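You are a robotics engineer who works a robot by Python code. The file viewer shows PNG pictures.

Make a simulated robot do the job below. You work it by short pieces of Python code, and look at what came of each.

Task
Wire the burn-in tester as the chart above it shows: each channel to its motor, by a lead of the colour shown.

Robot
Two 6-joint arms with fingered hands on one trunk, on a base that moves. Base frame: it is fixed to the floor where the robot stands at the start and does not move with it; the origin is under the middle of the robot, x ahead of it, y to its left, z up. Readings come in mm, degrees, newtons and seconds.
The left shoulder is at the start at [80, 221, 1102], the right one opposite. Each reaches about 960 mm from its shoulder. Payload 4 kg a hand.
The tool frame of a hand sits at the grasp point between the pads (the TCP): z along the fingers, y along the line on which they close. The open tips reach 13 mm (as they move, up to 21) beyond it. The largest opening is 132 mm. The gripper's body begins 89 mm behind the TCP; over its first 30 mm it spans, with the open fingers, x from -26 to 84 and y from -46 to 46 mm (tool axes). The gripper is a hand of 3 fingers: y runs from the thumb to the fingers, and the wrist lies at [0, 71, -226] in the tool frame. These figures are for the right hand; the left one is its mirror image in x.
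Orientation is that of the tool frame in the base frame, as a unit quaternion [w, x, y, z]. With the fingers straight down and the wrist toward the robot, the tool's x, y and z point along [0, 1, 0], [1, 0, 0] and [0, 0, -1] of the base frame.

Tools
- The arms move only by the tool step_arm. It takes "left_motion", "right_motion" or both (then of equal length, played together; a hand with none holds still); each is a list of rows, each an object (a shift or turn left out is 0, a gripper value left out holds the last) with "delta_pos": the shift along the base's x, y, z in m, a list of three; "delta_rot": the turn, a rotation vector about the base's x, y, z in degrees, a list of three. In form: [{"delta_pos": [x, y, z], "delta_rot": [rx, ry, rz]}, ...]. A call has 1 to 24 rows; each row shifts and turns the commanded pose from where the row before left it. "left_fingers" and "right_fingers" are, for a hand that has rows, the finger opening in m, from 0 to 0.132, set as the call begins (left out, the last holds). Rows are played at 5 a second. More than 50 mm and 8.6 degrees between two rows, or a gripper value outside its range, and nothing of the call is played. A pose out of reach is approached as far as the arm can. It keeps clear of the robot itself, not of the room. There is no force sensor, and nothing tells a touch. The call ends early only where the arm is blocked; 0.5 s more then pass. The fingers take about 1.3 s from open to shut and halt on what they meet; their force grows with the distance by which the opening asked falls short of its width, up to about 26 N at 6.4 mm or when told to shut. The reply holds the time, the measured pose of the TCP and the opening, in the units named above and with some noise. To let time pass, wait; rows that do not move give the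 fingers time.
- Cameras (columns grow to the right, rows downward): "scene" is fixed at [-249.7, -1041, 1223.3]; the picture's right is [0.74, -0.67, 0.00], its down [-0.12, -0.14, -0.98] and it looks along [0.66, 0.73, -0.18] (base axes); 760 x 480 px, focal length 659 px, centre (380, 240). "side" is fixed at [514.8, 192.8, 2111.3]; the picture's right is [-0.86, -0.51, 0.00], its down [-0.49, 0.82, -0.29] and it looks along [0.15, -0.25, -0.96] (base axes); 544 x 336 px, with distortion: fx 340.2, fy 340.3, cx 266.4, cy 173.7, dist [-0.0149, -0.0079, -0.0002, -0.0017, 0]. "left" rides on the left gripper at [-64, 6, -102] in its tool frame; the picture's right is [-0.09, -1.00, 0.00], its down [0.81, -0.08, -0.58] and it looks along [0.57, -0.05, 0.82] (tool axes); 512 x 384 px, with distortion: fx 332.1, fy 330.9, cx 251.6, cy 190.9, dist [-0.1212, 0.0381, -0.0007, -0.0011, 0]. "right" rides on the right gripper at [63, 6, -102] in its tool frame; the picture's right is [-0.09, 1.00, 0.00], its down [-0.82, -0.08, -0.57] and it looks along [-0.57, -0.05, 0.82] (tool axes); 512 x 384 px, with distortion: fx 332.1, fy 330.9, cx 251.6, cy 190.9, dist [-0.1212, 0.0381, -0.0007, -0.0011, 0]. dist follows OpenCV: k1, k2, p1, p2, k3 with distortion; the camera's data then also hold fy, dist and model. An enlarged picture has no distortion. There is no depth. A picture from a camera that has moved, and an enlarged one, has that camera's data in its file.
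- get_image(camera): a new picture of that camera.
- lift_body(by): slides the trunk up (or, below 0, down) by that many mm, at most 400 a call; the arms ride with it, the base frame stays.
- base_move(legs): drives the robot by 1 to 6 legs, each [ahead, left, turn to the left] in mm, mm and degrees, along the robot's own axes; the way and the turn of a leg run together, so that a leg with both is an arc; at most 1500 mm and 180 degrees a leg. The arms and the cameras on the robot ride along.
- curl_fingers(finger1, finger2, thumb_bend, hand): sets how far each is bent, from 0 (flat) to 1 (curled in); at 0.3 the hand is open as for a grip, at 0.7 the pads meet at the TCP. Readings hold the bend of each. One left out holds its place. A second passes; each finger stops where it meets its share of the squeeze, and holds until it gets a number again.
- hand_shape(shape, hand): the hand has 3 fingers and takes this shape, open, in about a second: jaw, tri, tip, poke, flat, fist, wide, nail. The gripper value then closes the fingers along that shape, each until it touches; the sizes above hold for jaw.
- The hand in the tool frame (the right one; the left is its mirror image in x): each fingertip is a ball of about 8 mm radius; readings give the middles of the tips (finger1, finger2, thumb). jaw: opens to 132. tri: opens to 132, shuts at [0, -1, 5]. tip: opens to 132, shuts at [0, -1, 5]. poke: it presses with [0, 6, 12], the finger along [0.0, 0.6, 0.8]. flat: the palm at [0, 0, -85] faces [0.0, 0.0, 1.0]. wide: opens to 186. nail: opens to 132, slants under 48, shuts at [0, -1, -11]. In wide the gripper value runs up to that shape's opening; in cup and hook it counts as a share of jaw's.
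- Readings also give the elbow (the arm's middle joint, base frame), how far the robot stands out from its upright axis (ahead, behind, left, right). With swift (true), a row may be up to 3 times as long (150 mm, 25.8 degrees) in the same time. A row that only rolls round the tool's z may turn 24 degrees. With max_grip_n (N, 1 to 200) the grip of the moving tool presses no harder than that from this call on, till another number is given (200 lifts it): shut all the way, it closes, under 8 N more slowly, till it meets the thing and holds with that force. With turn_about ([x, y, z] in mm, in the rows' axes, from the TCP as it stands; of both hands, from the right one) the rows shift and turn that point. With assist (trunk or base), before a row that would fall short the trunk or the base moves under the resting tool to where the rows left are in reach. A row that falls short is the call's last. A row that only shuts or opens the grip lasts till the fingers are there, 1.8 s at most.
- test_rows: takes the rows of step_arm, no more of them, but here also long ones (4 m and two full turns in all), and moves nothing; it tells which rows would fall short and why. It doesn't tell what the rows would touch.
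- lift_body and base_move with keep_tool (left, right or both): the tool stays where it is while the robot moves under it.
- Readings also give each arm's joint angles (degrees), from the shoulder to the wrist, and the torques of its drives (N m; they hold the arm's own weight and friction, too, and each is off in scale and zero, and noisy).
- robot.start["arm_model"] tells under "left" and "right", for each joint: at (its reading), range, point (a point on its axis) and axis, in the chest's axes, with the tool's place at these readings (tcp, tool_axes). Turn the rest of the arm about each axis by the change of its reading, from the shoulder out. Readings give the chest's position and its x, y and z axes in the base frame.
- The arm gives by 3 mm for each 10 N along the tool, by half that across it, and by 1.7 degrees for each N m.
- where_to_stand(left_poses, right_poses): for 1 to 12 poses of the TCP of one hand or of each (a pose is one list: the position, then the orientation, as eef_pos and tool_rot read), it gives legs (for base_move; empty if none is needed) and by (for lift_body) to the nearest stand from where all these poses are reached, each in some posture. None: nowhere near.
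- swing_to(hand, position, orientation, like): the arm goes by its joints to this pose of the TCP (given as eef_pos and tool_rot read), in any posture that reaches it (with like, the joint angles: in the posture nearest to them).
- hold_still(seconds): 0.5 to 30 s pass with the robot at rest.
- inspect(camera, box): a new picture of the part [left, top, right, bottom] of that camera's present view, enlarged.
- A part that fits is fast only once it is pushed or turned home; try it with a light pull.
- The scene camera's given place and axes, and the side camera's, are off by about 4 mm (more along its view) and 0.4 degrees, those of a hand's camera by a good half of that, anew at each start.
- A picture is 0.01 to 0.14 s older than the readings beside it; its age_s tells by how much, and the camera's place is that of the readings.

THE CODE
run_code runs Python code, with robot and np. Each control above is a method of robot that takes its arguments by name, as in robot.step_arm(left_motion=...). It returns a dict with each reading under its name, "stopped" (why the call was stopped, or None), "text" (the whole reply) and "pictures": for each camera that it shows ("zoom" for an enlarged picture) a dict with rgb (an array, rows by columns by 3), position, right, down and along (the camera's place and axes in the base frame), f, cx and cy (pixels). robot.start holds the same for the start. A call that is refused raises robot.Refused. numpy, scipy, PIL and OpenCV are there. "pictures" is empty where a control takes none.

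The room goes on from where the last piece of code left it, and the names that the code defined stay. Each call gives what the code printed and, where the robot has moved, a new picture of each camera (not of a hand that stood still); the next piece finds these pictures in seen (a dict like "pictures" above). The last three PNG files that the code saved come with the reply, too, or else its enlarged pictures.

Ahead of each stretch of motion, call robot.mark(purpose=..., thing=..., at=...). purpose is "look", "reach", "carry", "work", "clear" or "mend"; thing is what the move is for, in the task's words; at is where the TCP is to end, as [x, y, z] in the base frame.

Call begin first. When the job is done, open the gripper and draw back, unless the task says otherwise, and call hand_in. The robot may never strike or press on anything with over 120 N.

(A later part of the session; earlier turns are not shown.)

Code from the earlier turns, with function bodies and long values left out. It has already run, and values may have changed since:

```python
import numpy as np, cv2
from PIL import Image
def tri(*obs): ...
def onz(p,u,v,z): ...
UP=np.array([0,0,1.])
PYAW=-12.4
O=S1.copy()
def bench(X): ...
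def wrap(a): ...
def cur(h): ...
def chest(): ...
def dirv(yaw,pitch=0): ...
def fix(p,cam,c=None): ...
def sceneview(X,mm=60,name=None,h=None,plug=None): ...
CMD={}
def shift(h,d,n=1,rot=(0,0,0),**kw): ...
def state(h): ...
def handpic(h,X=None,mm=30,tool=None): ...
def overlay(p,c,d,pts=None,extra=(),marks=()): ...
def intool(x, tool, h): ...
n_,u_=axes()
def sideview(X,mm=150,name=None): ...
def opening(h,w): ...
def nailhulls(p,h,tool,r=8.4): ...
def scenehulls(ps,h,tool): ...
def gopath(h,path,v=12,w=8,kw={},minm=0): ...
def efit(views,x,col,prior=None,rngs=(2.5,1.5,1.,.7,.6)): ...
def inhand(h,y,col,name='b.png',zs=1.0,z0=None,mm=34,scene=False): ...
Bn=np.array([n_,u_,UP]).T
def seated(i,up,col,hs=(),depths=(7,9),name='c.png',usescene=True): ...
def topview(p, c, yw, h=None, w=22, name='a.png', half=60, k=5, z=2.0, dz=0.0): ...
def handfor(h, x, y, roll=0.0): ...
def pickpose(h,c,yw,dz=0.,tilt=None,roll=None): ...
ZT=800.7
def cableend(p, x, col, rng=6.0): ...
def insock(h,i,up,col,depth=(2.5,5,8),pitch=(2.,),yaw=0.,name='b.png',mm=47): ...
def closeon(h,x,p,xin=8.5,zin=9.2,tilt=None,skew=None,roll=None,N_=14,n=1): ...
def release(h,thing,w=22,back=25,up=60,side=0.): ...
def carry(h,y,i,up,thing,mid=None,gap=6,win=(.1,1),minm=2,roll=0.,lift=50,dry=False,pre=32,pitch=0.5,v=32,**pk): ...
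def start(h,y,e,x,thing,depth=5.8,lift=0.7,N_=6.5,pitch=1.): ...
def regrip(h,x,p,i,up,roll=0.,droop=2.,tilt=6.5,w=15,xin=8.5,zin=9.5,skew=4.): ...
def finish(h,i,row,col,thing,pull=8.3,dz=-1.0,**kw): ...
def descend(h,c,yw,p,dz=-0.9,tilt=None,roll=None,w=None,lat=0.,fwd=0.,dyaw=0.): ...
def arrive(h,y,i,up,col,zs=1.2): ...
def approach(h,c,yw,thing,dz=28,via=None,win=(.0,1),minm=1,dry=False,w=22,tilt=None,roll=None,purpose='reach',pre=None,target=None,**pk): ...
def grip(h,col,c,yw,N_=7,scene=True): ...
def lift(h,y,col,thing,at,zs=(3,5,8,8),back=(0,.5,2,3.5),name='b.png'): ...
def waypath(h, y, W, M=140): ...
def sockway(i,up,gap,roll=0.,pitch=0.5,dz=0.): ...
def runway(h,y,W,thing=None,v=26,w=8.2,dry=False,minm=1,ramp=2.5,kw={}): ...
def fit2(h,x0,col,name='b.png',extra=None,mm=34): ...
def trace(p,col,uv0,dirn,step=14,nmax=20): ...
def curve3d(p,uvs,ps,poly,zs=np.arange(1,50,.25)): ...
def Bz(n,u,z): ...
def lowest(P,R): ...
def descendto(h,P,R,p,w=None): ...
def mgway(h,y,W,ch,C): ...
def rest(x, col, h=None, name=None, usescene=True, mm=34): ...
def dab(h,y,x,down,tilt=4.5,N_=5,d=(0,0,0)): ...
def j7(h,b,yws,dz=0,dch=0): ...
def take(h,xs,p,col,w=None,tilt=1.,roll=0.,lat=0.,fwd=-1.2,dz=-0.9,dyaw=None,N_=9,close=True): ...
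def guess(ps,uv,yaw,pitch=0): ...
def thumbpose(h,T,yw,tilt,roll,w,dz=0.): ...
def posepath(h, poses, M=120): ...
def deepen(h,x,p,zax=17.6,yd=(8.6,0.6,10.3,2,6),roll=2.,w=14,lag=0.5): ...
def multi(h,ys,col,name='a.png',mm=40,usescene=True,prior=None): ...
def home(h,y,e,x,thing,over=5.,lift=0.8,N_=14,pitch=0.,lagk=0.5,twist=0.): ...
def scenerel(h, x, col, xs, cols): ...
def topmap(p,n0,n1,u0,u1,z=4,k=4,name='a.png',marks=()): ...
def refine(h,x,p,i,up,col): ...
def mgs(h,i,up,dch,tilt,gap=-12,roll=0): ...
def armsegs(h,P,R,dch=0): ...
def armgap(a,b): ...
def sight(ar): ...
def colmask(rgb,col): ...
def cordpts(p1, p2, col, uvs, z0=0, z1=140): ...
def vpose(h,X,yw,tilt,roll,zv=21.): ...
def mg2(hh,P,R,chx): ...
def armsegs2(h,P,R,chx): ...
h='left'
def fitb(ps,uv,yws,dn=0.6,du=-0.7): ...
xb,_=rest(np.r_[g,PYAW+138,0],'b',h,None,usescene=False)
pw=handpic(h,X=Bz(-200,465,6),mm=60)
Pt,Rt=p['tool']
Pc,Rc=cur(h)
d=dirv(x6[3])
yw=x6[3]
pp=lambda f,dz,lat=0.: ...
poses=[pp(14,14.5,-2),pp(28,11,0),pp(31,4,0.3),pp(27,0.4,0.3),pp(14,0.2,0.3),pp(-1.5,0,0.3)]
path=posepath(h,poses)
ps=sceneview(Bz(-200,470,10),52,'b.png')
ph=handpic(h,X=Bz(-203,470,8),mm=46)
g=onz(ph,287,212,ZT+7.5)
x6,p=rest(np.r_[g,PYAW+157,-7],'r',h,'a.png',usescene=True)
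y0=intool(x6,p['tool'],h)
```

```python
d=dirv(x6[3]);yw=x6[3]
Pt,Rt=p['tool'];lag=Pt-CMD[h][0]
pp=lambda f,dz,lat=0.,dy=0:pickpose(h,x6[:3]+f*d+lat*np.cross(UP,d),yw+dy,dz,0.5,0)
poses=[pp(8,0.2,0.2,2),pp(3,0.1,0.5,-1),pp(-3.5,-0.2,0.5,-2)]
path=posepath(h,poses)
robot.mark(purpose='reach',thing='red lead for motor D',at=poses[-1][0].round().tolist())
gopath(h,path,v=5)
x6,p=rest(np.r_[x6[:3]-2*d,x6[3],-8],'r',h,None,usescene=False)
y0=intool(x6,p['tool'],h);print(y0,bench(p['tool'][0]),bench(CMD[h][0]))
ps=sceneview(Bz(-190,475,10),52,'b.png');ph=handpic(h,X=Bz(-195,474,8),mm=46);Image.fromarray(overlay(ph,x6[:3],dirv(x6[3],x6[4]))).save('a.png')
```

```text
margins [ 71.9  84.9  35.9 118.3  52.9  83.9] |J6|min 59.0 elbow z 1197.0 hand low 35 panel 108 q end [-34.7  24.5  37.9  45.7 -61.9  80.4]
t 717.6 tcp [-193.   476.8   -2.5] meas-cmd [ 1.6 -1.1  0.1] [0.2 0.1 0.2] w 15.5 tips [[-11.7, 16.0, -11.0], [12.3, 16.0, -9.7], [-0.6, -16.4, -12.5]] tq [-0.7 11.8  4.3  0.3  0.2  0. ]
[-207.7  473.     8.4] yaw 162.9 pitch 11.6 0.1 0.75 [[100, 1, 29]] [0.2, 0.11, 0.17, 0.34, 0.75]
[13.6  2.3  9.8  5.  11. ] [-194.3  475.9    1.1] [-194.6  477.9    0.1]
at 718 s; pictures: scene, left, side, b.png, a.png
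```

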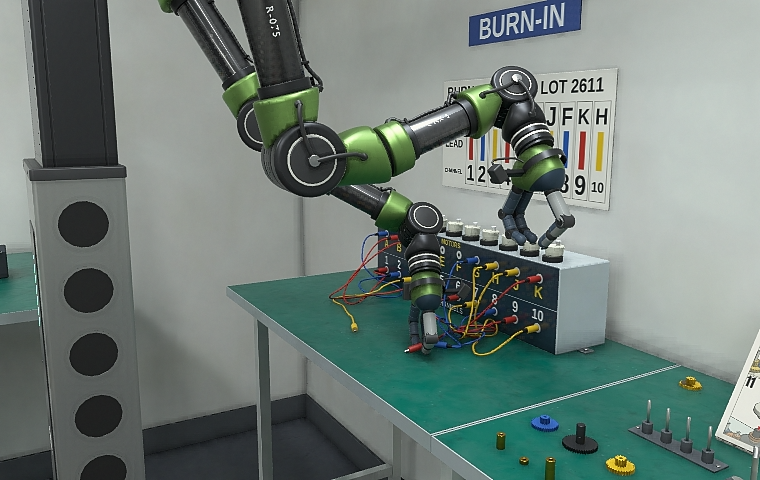

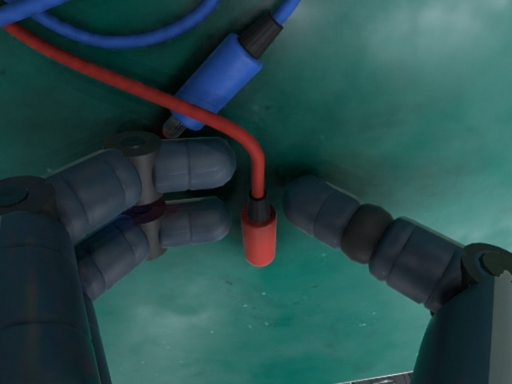

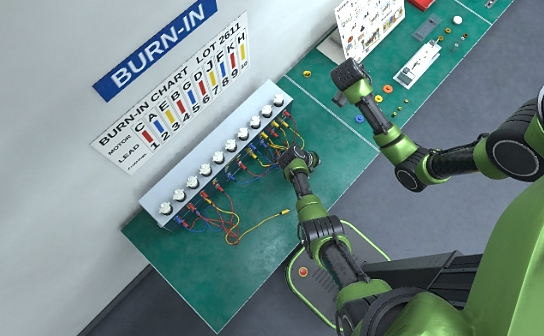

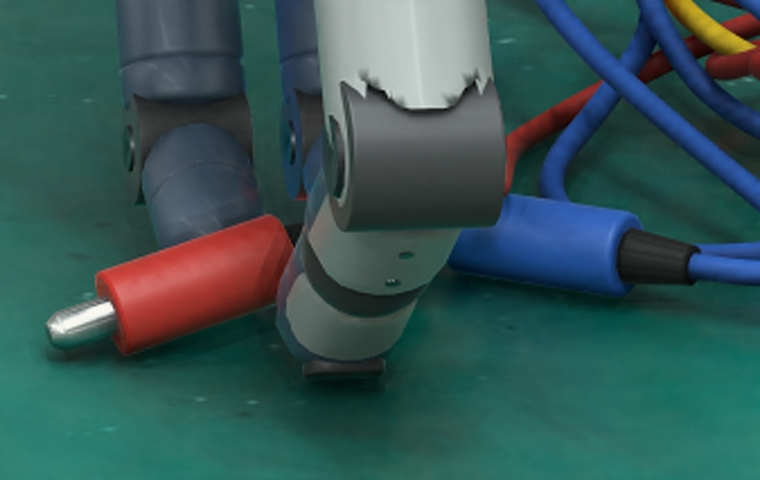

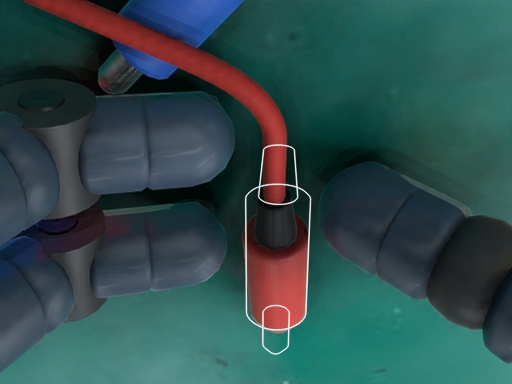

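```python
def fit2(X,yws,pts,col,name='a.png',onbench=True):
    ps=sceneview(X,42);ph=handpic(h,X=X,mm=38);views=[(ph,nailhulls(ph,h,ph['tool'],8.0)),(ps,scenehulls(ps,h,ph['tool']))];res=[]
    pr=(lambda x:[(x[2]-ZT-(6*np.cos(np.radians(x[4]))+12.3*abs(np.sin(np.radians(x[4])))))/0.25]) if onbench else None
    for yw in yws:
        for pt in pts:
            try:
                x1,E,q=efit(views,np.r_[X,PYAW+yw,pt],col,prior=pr,rngs=(4,3,2,1.3,.9,.6));res.append((sum(map(sum,q['n']))*q['inl'],x1,E,q))
            except ValueError: pass
    _,x1,E,q=max(res,key=lambda t:t[0]);y=intool(x1,ph['tool'],h);print(bench(x1[:3])-UP*(ZT-O[2]),'yaw %.1f pitch %.1f'%(wrap(x1[3]-PYAW),x1[4]),q['n'],q['inl'],'in hand',y)
    if name: Image.fromarray(np.hstack([overlay(ph,x1[:3],dirv(x1[3],x1[4]),E[0])[:,60:-60],overlay(ps,x1[:3],dirv(x1[3],x1[4]),E[1])[48:432,110:650]])).save(name)
    return y,x1,ph
X,rr=tri((ph,277,272),(ps,200,285));print(bench(X),rr)
y0,x6,p=fit2(X,(160,166),(-12,-18),'r')
```

```text
[-211.1  472.1   11.3] [0.1, 0.1]
[-211.2  472.     8.8] yaw 165.6 pitch -14.6 [[118, 2, 47], [84, 55, 3]] 0.95 in hand [ 17.2   2.7  10.2   7.8 -15.2]
at 718 s; pictures: a.png
```

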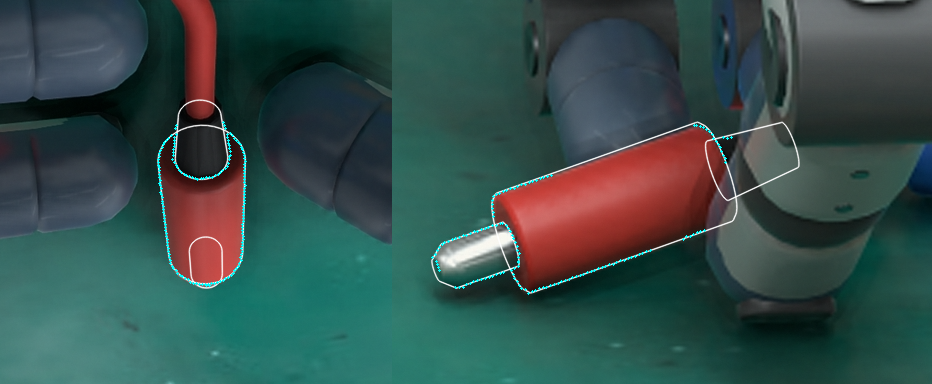

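```python
Pt,Rt=p['tool'];CMD[h]=(np.r_[Pt[:2],CMD[h][0][2]],Rt)
P,R=handfor(h,x6,[8.6,0.4,10.5,3.5,-6.3],0.5);print(bench(P),P[2]-ZT,(P-Pt)@Bn,'lowest nail',min((P+R@np.array(t))[2]-ZT for t in ([17,12,-2.5],[-17,12,-2.5],[5,-16,-2.6],[-5,-16,-2.6])))
path=posepath(h,[(P-0.3*UP,R)]);gopath(h,path,v=6,w=5)
y0,x6,p=fit2(x6[:3],(wrap(x6[3]-PYAW),),(-9,-14),'r')
print(bench(p['tool'][0]),bench(CMD[h][0]))
```

```text
[-201.5  474.7    2.3] -0.3656276123595035 [-7.2 -1.2  1.3] lowest nail -0.3420491535614474
margins [ 70.7  79.9  38.4 118.7  53.4  88.7] |J6|min 55.0 elbow z 1187.0 hand low 35 panel 108 q end [-36.3  13.9  54.1  44.5 -55.3  83.3]
t 718.8 tcp [-200.9  474.6   -1.1] meas-cmd [ 0.6 -0.1 -0.4] [-0.1  0.1 -0.2] w 15.5 tips [[-11.7, 16.0, -11.0], [12.3, 16.0, -9.7], [-0.6, -16.4, -12.5]] tq [-0.1  9.9  4.5  0.4  0.3 -0.1]
[-215.5  469.5    8.4] yaw 168.2 pitch -11.4 [[132, 16, 53], [37, 55, 0]] 0.93 in hand [14.3 -0.9 11.4  6.3 -3.1]
[-200.8  475.4    1.9] [-201.5  474.7    2. ]
at 719 s; pictures: scene, left, side, a.png
```

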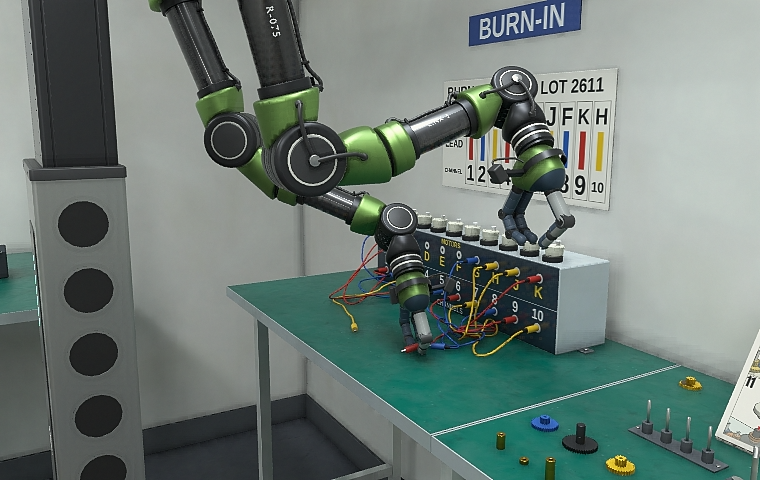

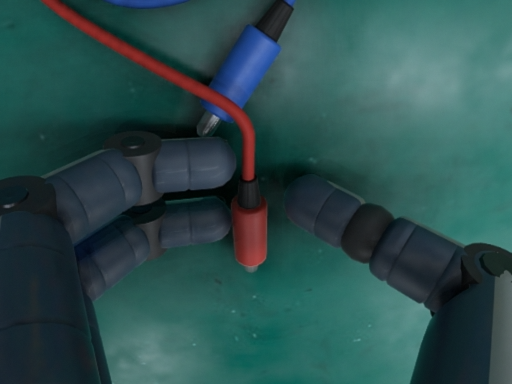

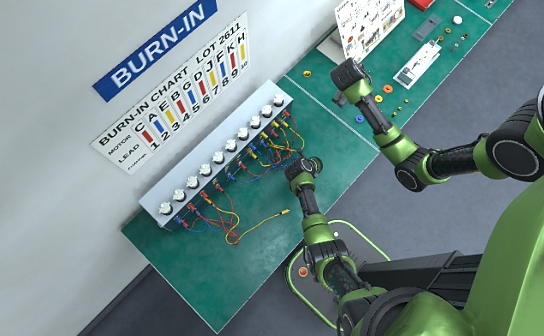

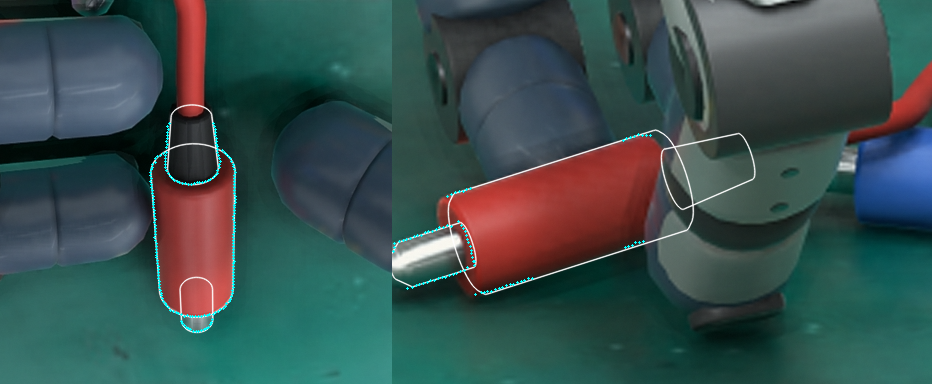

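```python
Pt,Rt=p['tool'];CMD[h]=(np.r_[Pt[:2],CMD[h][0][2]],Rt)
P,R=handfor(h,x6,[7.8,0.0,10.3,3.5,-5.0],0.5);print(bench(P),P[2]-ZT,(P-Pt)@Bn,'lowest nail',min((P+R@np.array(t))[2]-ZT for t in ([17,12,-2.5],[-17,12,-2.5],[5,-16,-2.6],[-5,-16,-2.6])))
path=posepath(h,[(P-0.2*UP,R)]);gopath(h,path,v=6,w=5)
y0,x6,p=fit2(x6[:3]+dirv(x6[3]),(wrap(x6[3]-PYAW),),(-8,-12),'r')
print(bench(p['tool'][0]),bench(CMD[h][0]))
```

```text
[-206.9  471.9    1.8] -0.9451130734917115 [-6.2 -3.5 -0.1] lowest nail -0.391075817626529
margins [ 70.6  79.5  51.9 119.2  59.7  85.1] |J6|min 55.0 elbow z 1186.0 hand low 36 panel 129 q end [-36.4  13.5  54.7  44.1 -55.1  86.9]
t 720.1 tcp [-205.8  469.8   -0.9] meas-cmd [ 1.1 -2.1  0.2] [0.5 0.  0.4] w 15.6 tips [[-11.7, 16.0, -11.0], [12.3, 16.0, -9.7], [-0.6, -16.4, -12.5]] tq [-1.5  8.4  4.   0.4 -0.1  0. ]
[-218.5  467.1    7.9] yaw 168.5 pitch -10.3 [[133, 17, 54], [59, 40, 0]] 0.99 in hand [10.4 -0.6 10.6  3.5 -3.9]
[-207.5  470.7    1.2] [-206.9  471.9    1.6]
at 720 s; pictures: scene, left, side, a.png
```

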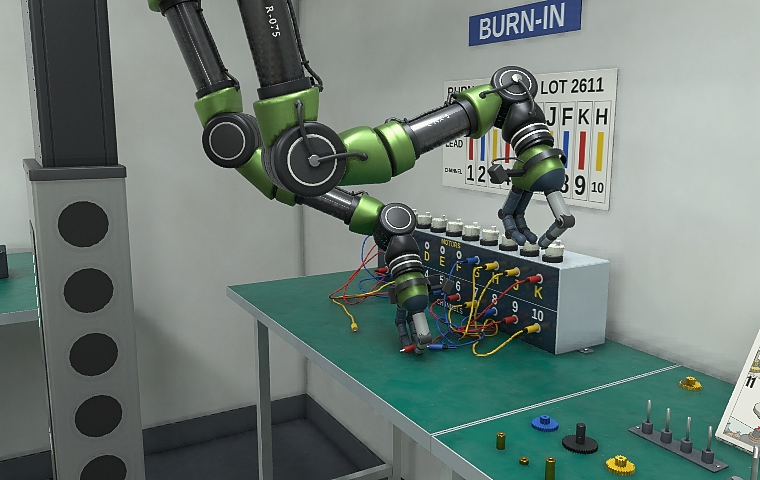

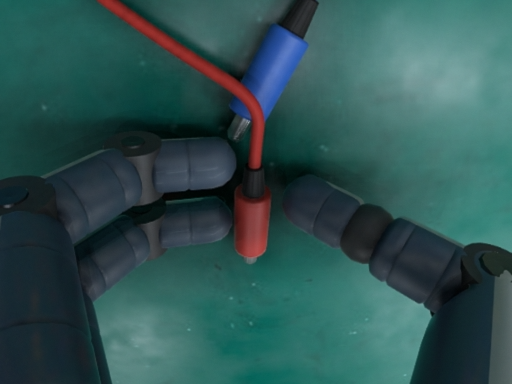

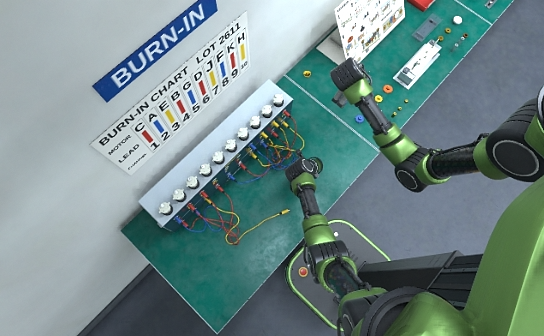

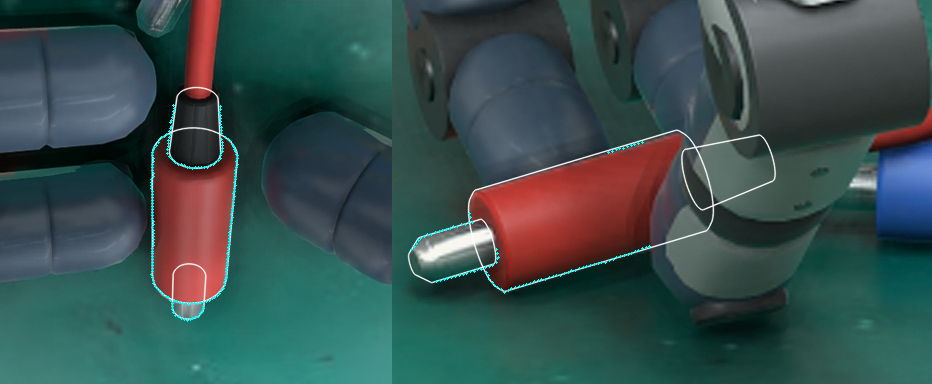

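```python
d=dirv(x6[3]);shift(h,2.6*d-0.2*UP,1);shift(h,[0,0,0],1,max_grip_n=13,**opening(h,0));state(h)
y,x,p=inhand(h,[8.4,0.6,10.3,4,-3.9],'r',name='a.png',z0=10.3)
y2,x2,p2=fit2(x[:3],(wrap(x[3]-PYAW),),(x[4],),'r',name='b.png',onbench=False)
```

```text
t 721.9 tcp [-209.5  470.2   -2.8] meas-cmd [-0.  -1.2 -1.5] [0.4 0.1 0.2] w 7.4 tips [[-11.5, 11.1, -11.3], [11.8, 11.1, -10.8], [0.9, -11.7, -12.9]] tq [-1.6 10.1  4.3  0.4  0.3  0. ]
in hand [ 7.3  0.6 11.2  5.4 -3.1] {'med': 0.04, 'inl': 0.95, 'n': [[62, 13, 35]], 'sd': [0.47, 0.16, 0.7, 0.26, 0.66]} world [-217.8  469.6    8.1] pitch -9.3
[-217.7  469.6    8.3] yaw 170.4 pitch -9.6 [[68, 16, 41], [9, 31, 0]] 0.92 in hand [ 7.1  0.5 11.5  5.5 -3.4]
at 722 s; pictures: scene, left, side, a.png, b.png
```

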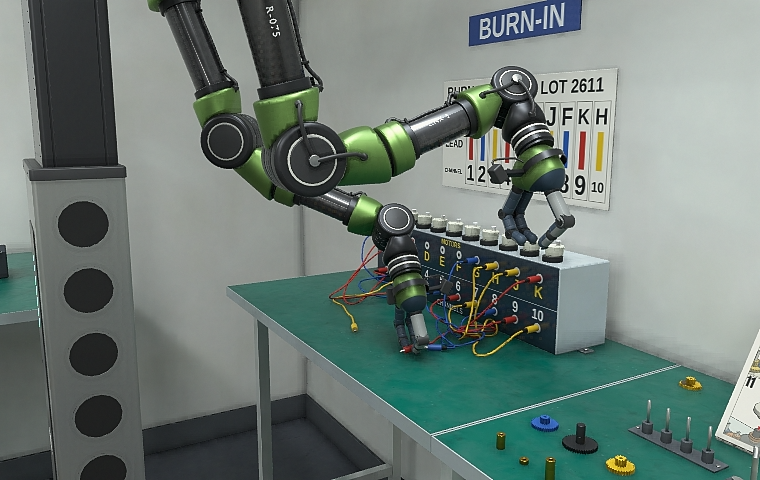

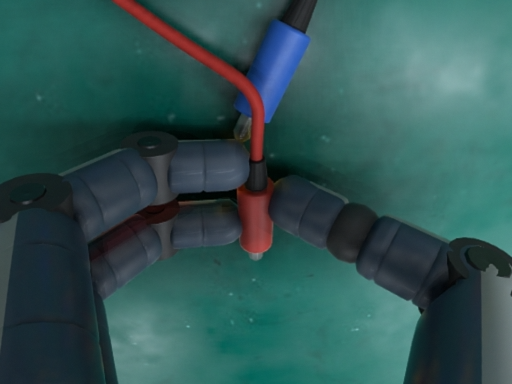

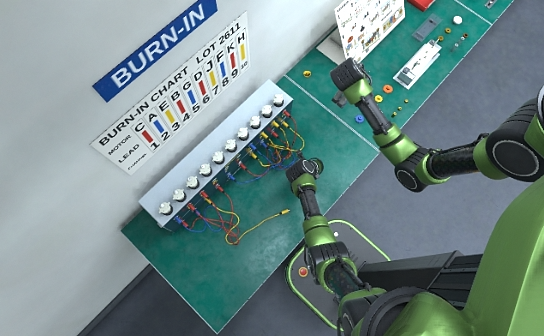

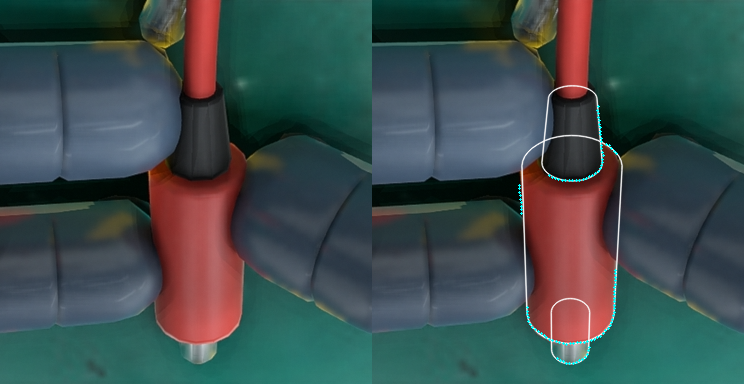

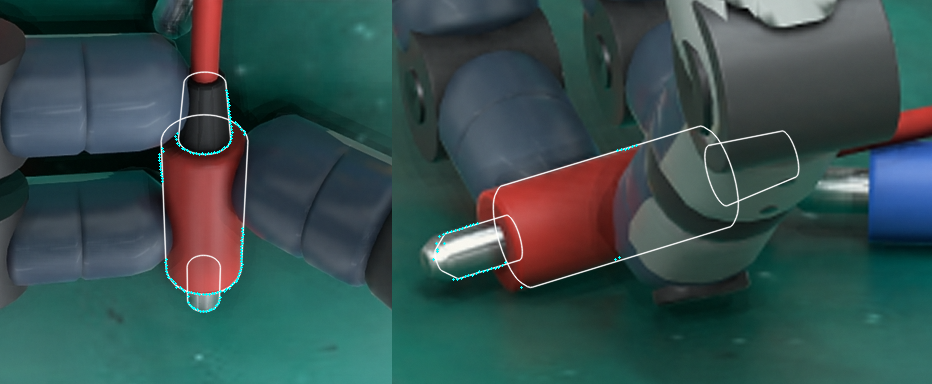

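```python
ps=sceneview(Bz(-95,400,25),120,'a.png');pt=sideview(Bz(-100,400,20),140,'b.png')
pr_=fix(robot.get_image(camera='right')['pictures']['right'],'right')
pf=fix(robot.get_image(camera='left')['pictures']['left'],'left')
pw=sceneview(Bz(-90,300,60),230,'c.png')
```

```text
at 722 s; pictures: a.png, b.png, c.png
```

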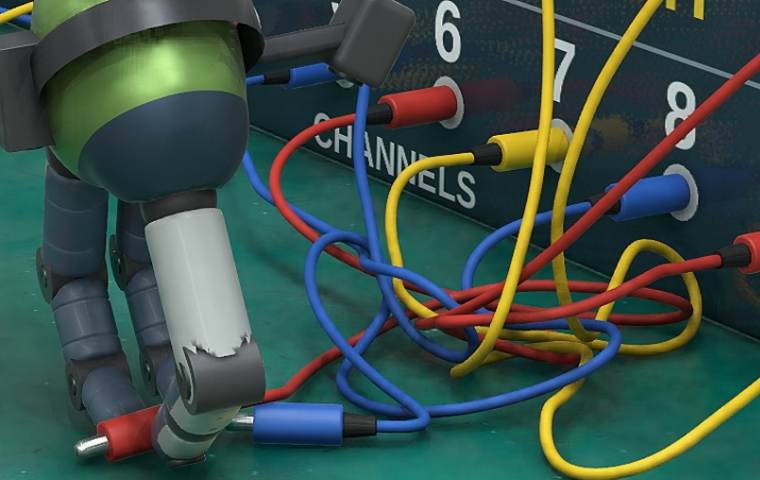

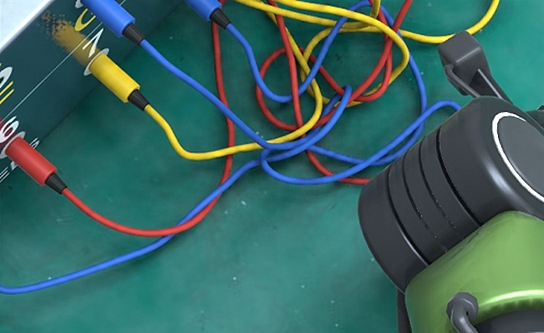

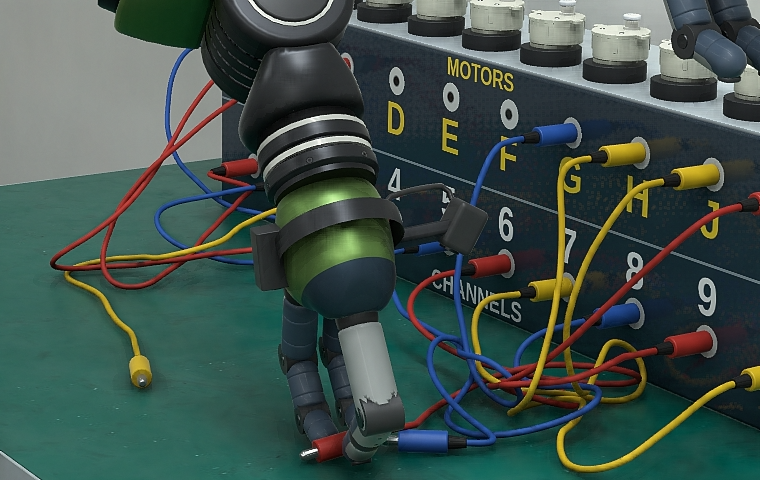

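```python
ch,C=chest();y=np.array([7.6,0.6,11.0,5.4,-3.2])
W=[[-225,463,18,167,-5,0],[-239,420,24,153,0,-2],[-232,365,28,131,0,-8],[-203,312,38,101,0,-13],[-168,270,62,73,0,-15],[-138,240,88,50,0,-13]]
print(mgway(h,y,W,ch,C))
runway(h,y,W,'red lead for motor D',v=17,w=7)
y,x,p=inhand(h,y,'r',name=None)
pw=sceneview(Bz(-85,350,55),190,'a.png');pt=sideview(Bz(-90,390,20),150,'b.png')
```

```text
[(52, -62, 88), (37, -77, 80), (23, -91, 63), (13, -101, 34), (8, -106, 0), (7, -107, -28)]
margins [ 72.7  74.4  53.5 121.6   7.4  85.5] |J6|min 55.0 elbow z 1177.0 hand low 36 panel 95 q end [ -17.3    9.8   75.3  -16.3 -107.5  -28. ]
t 727.8 tcp [-139.9  248.3   75. ] meas-cmd [ 0.7  1.4 -1.9] [0.1 0.1 0.2] w 7.3 tips [[-11.5, 11.1, -11.3], [11.8, 11.1, -10.8], [0.9, -11.7, -12.9]] tq [-0.7  9.1  4.8 -0.1 -0.2 -0. ]
held True
in hand [ 7.8  0.6 10.8  5.2 -3. ] {'med': 0.05, 'inl': 0.98, 'n': [[66, 17, 41]], 'sd': [0.47, 0.23, 0.51, 0.27, 0.57]} world [-137.3  240.8   87.6] pitch 0.3
at 728 s; pictures: scene, left, side, a.png, b.png
```

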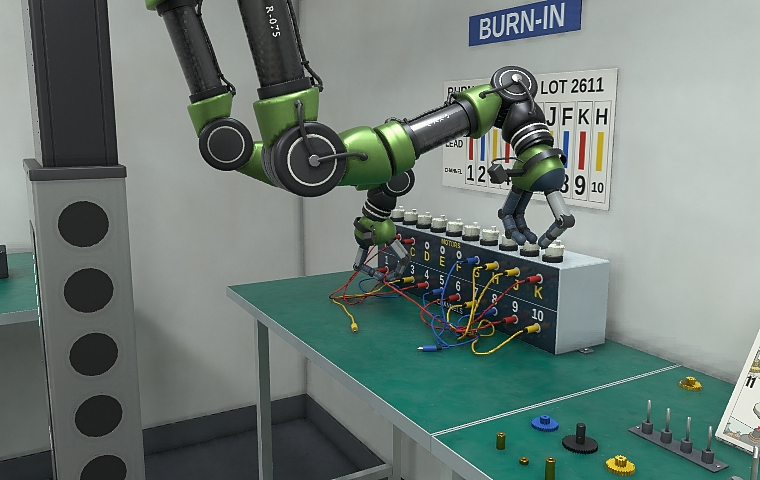

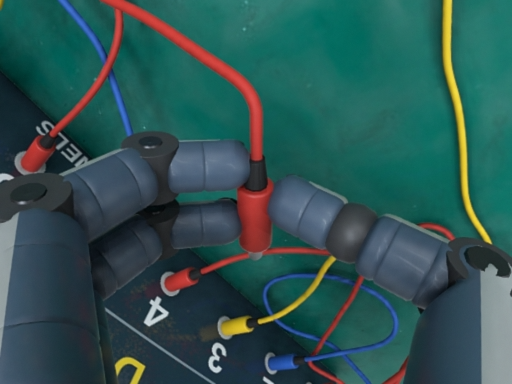

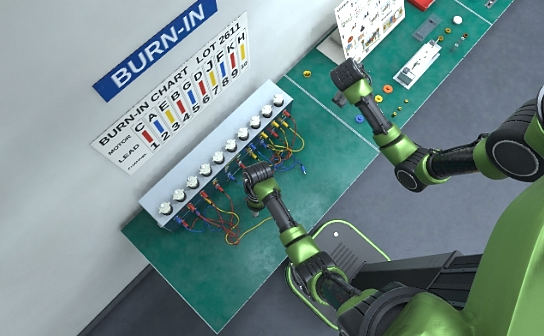

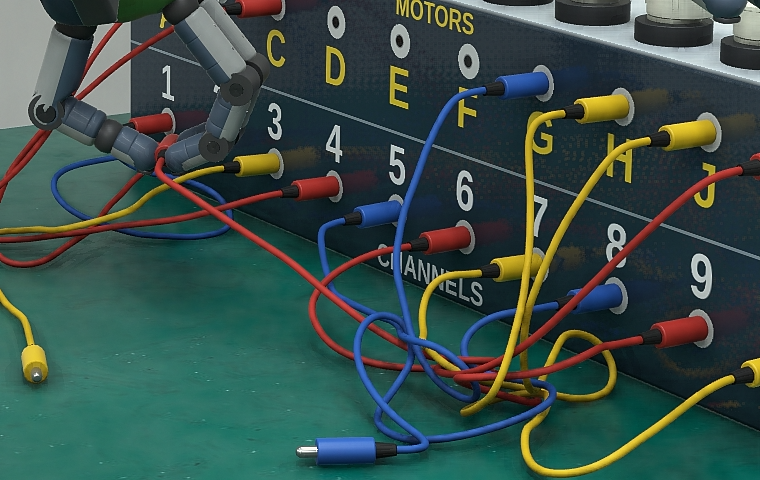

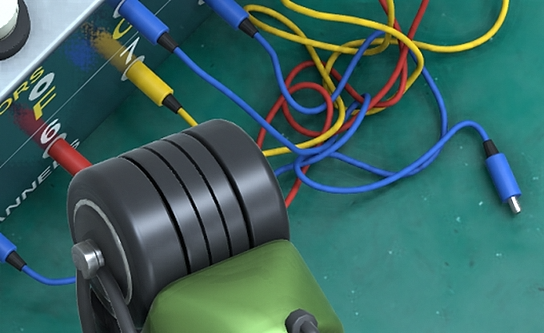

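```python
pw=sceneview(Bz(-75,415,20),85,'a.png');pt=sideview(Bz(-70,435,15),75,'b.png')
pr_=handpic('right',X=Bz(-70,450,15),mm=70);Image.fromarray(pr_['rgb']).save('c.png')
```

```text
at 728 s; pictures: a.png, b.png, c.png
```

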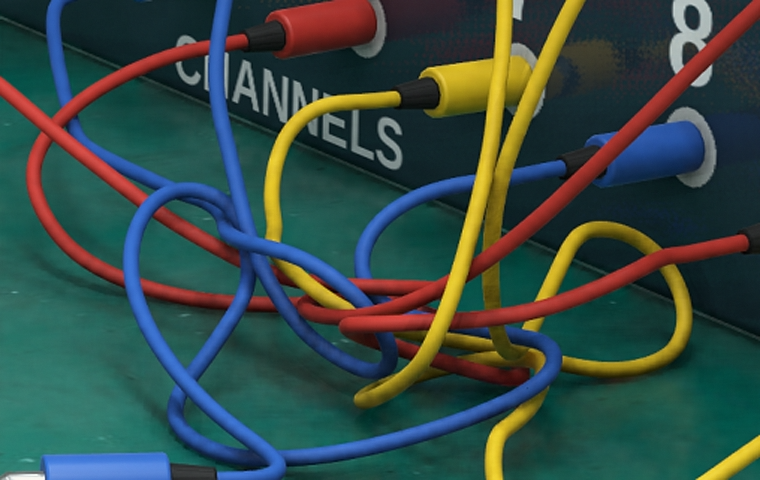

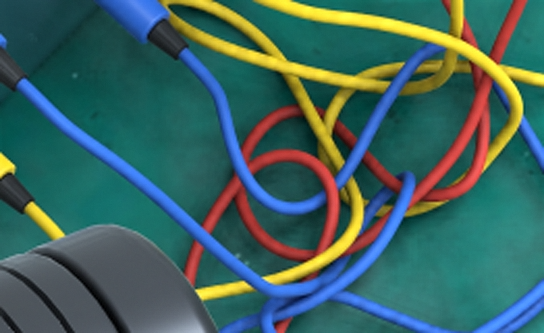

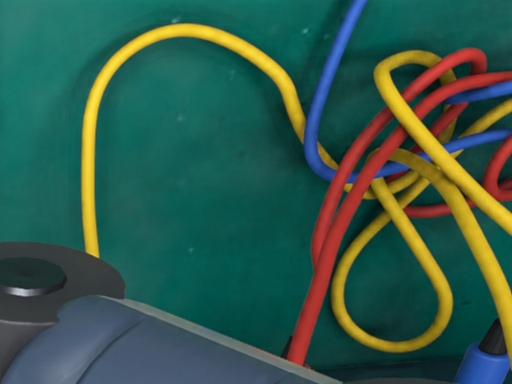

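```python
W=[[-112,219,110,30,0,-8],[-85,201,127,12,0.3,-3],sockway(4,1,36,dz=1)]
print(mgway(h,y,W,ch,C))
runway(h,y,W,'red lead for motor D',v=11,w=6)
y,x,p=inhand(h,y,'r',name=None)
pw=sceneview(Bz(-70,340,70),190,'a.png');pt=sideview(Bz(-75,410,20),110,'b.png');pw=sceneview(Bz(-70,385,35),95,'c.png')
```

```text
[(9, -105, -51), (15, -99, -69), (23, -91, -80)]
margins [ 90.3  76.6  69.2 123.8   7.4  91.9] |J6|min 92.0 elbow z 1179.0 hand low 101 panel 46 q end [-14.   17.3  71.2 -40.2 -91.9 -80.1]
t 730.9 tcp [-63.8 191.  122.1] meas-cmd [-0.3  0.6 -1.5] [-0.2 -0.   0.2] w 7.2 tips [[-11.5, 11.1, -11.3], [11.8, 11.1, -10.8], [0.9, -11.7, -12.9]] tq [-0.8 11.7  5.  -0.4  0.1 -0.1]
held True
in hand [ 7.5  0.3 10.9  5.9 -2.2] {'med': 0.04, 'inl': 0.97, 'n': [[58, 12, 39]], 'sd': [0.49, 0.1, 0.51, 0.24, 0.6]} world [-56.3 192.1 134.2] pitch 1.1
at 731 s; pictures: scene, left, side, a.png, b.png, c.png
```

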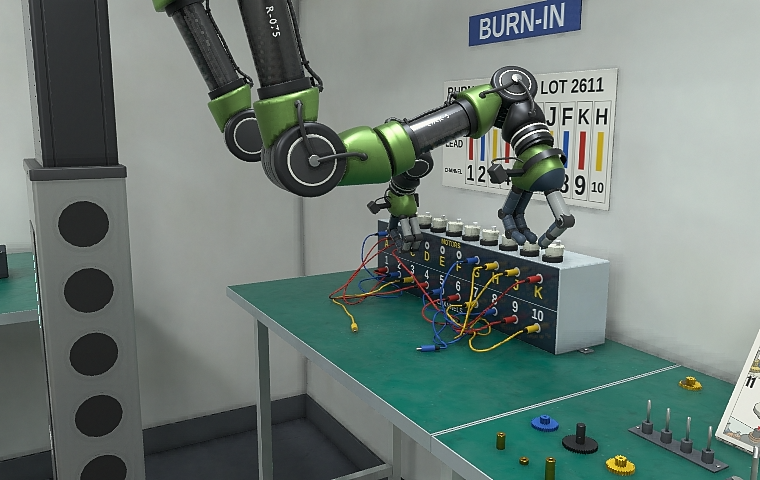

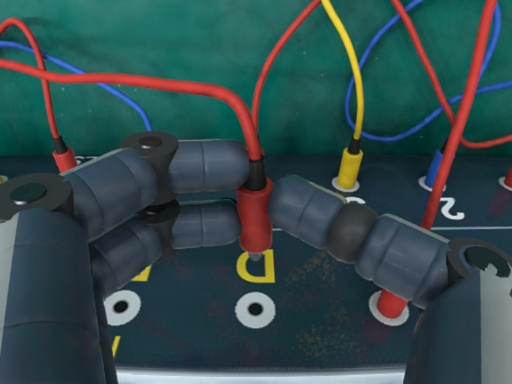

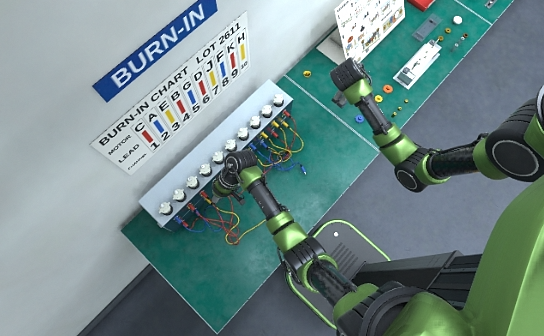

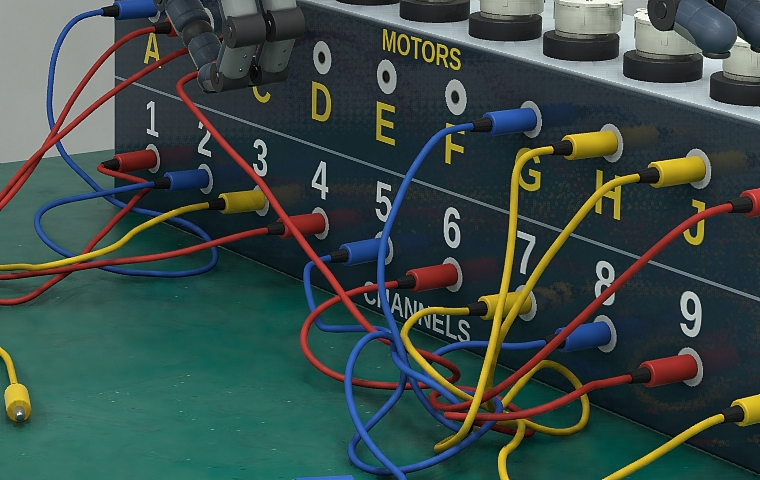

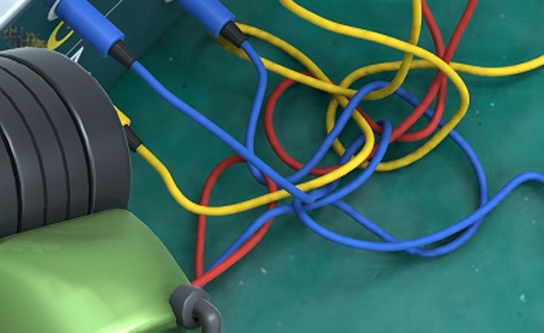

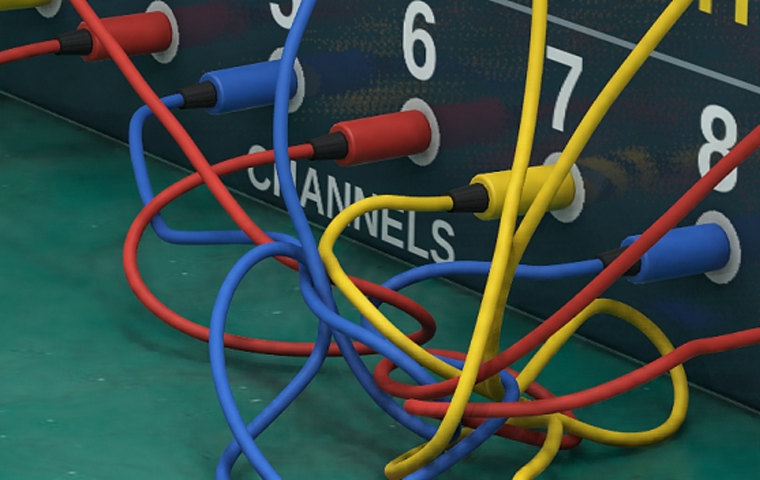

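```python
runway(h,y,[sockway(4,1,8,pitch=1)],'red lead for motor D',v=11,w=6)
y,e,p,x=arrive(h,y,4,1,'r')
```

```text
margins [ 93.   83.6  61.9 123.8  23.2  91.9] |J6|min 89.0 elbow z 1195.0 hand low 161 panel 18 q end [-13.2  22.2  63.9 -40.2 -89.4 -79.7]
t 732.4 tcp [-33.6 190.6 120.5] meas-cmd [ 1.8  0.3 -2.1] [-0.1 -0.2  0.4] w 7.2 tips [[-11.5, 11.1, -11.3], [11.8, 11.1, -10.8], [0.9, -11.7, -12.9]] tq [-0.3 12.9  4.8 -0.4  0.1  0. ]
held True
hole r 3.19 40 pose off [-0.1 -1.1 -0.1] ring [9.24, 0.01, 0.0] 116 depth by ring -0.6
hand  in hand [ 7.5  0.4 10.8  5.7 -2.4] tip-socket [-6.5  0.5 -1.8] yaw 0.1 pitch 0.9 0.05 0.95 [[50, 7, 39]]
joint in hand [ 7.5  0.3 10.8  5.6 -2.4] tip-socket [-6.5  0.5 -1.9] yaw 0.1 pitch 0.9 0.04 0.95 [[51, 7, 39], [0, 0, 0]]
bias [ 1.5  0.6 -2.2]
at 732 s; pictures: scene, left, side, b.png
```

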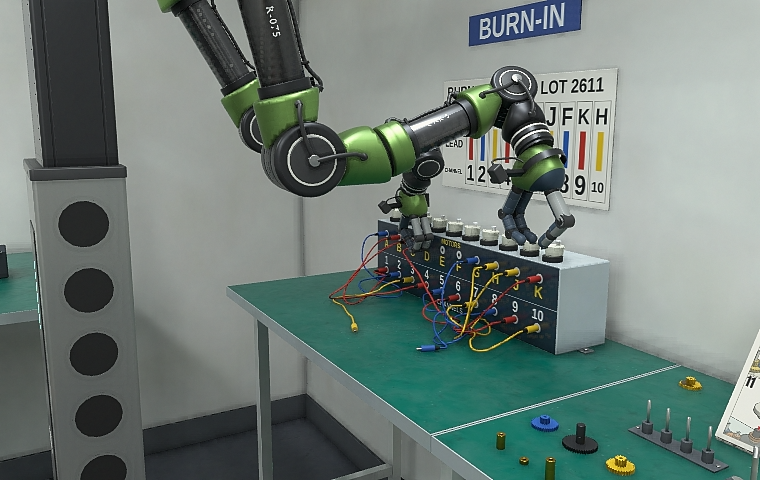

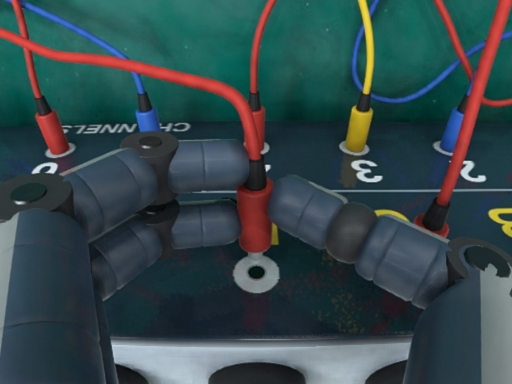

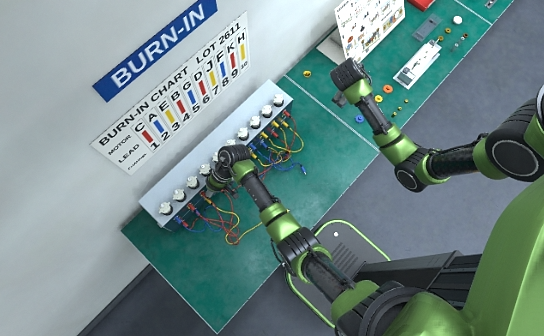

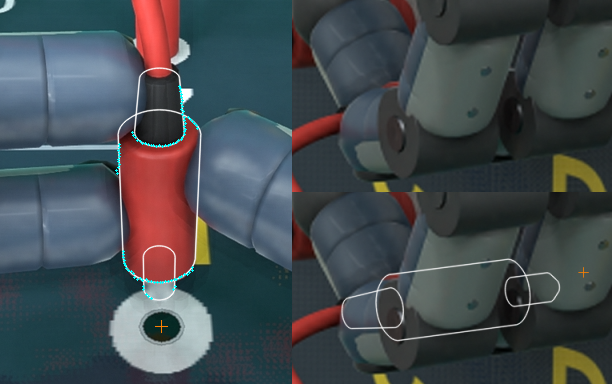

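```python
home(h,y,e,x,'red lead for motor D',over=5.0,lagk=0.3,pitch=1.0,lift=1.3)
x,e,p=insock(h,4,1,'r',depth=[7,9],pitch=(1,))
xs_,es_=seated(4,1,'r',[h],usescene=False)
```

```text
t 734.0 tcp [-18.5 189.9 122.2] meas-cmd [-4.7  0.  -3. ] [ 0.1 -0.   0.4] w 7.0 tips [[-11.5, 11.1, -11.3], [11.9, 11.9, -11.0], [0.9, -11.7, -12.9]] tq [ 1.5 17.6  6.8 -0.8  1.9  0.9]
boot end [-36.6  -0.4  -0.5] [0.1, 0.1] -> gap 1.3 yaw -0.7 pitch 0.7
face-socket [-0.7  0.1  0.2] yaw -0.9 pitch 0.7 in hand [ 6.5 -0.1 10.7  4.6 -2.4] axis over tips [ 0.2 -0.5 -2. ] 0.1 0.89 [[42, 0, 37]] ring 14 off [ 0.3 -0.1  0.4]
4 1 r face-socket [-0.5 -0.1  0. ] yaw -0.7 pitch 0.4 0.05 0.95 [[37, 0, 37]]
at 734 s; pictures: scene, left, side, b.png, c.png
```

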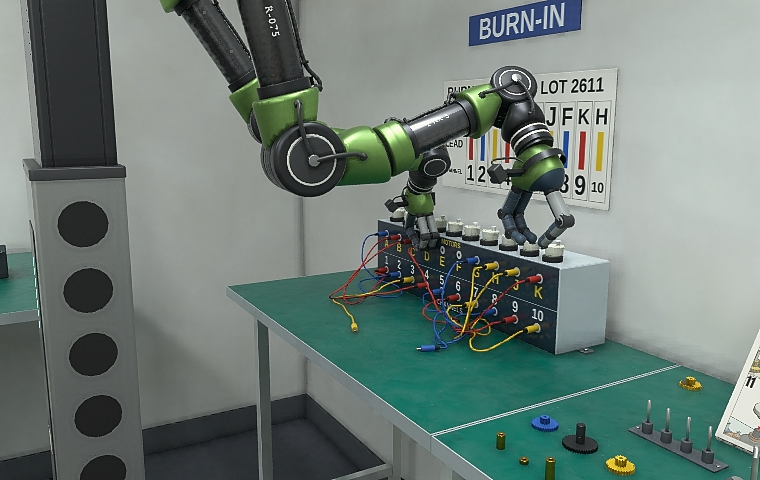

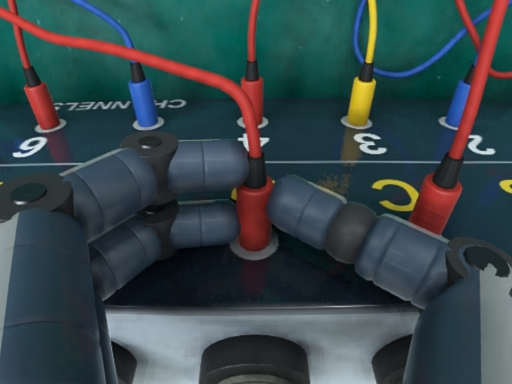

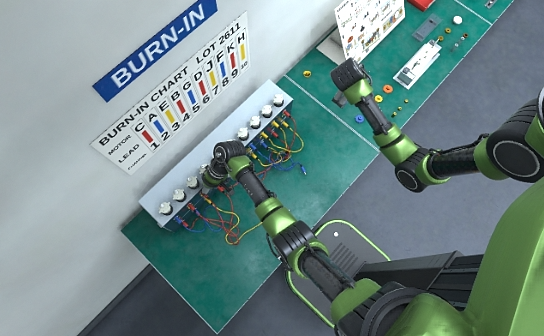

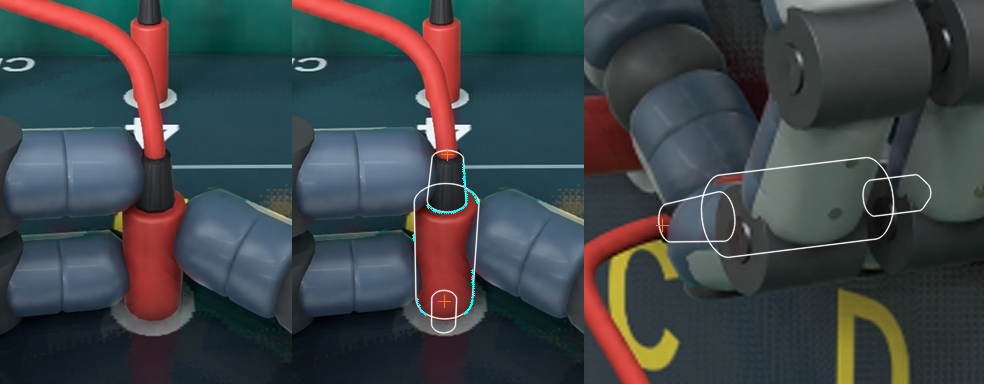

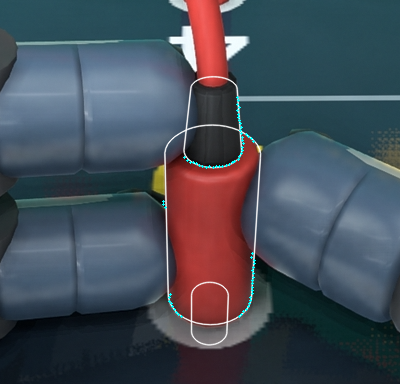

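```python
robot.mark(purpose='work',thing='red lead for motor D',at=(CMD[h][0]-4.5*n_-2.2*UP).round().tolist())
shift(h,-4.0*n_-1.8*UP,1)
shift(h,-3.6*n_-0.6*UP,2,**opening(h,13));state(h)
x,e,p=insock(h,4,1,'r',depth=[8,9],pitch=(0,))
xs_,es_=seated(4,1,'r',[h],usescene=False)
```

```text
t 735.6 tcp [-21.3 189.  120.5] meas-cmd [ 0.  -0.9 -2.3] [-0.2 -0.1  0.3] w 13.5 tips [[-11.7, 14.9, -10.4], [11.7, 15.4, -9.9], [1.0, -15.6, -12.3]] tq [-1.6 13.   4.8 -0.2  0.1  0. ]
boot end [-36.8   0.2  -1.3] [0.4, 0.4] -> gap 1.6 yaw 0.3 pitch 2.0
face-socket [-1.4  0.1  0.3] yaw 0.3 pitch 2.4 in hand [ 8.6 -0.2 12.4  5.8 -0.8] axis over tips [2.3 2.4 0.2] 0.11 0.73 [[80, 0, 55]] ring 17 off [0.1 0.8 0.1]
4 1 r face-socket [-0.6  0.1  0. ] yaw 0.5 pitch 0.8 0.07 1.0 [[75, 0, 55]]
at 736 s; pictures: scene, left, side, b.png, c.png
```

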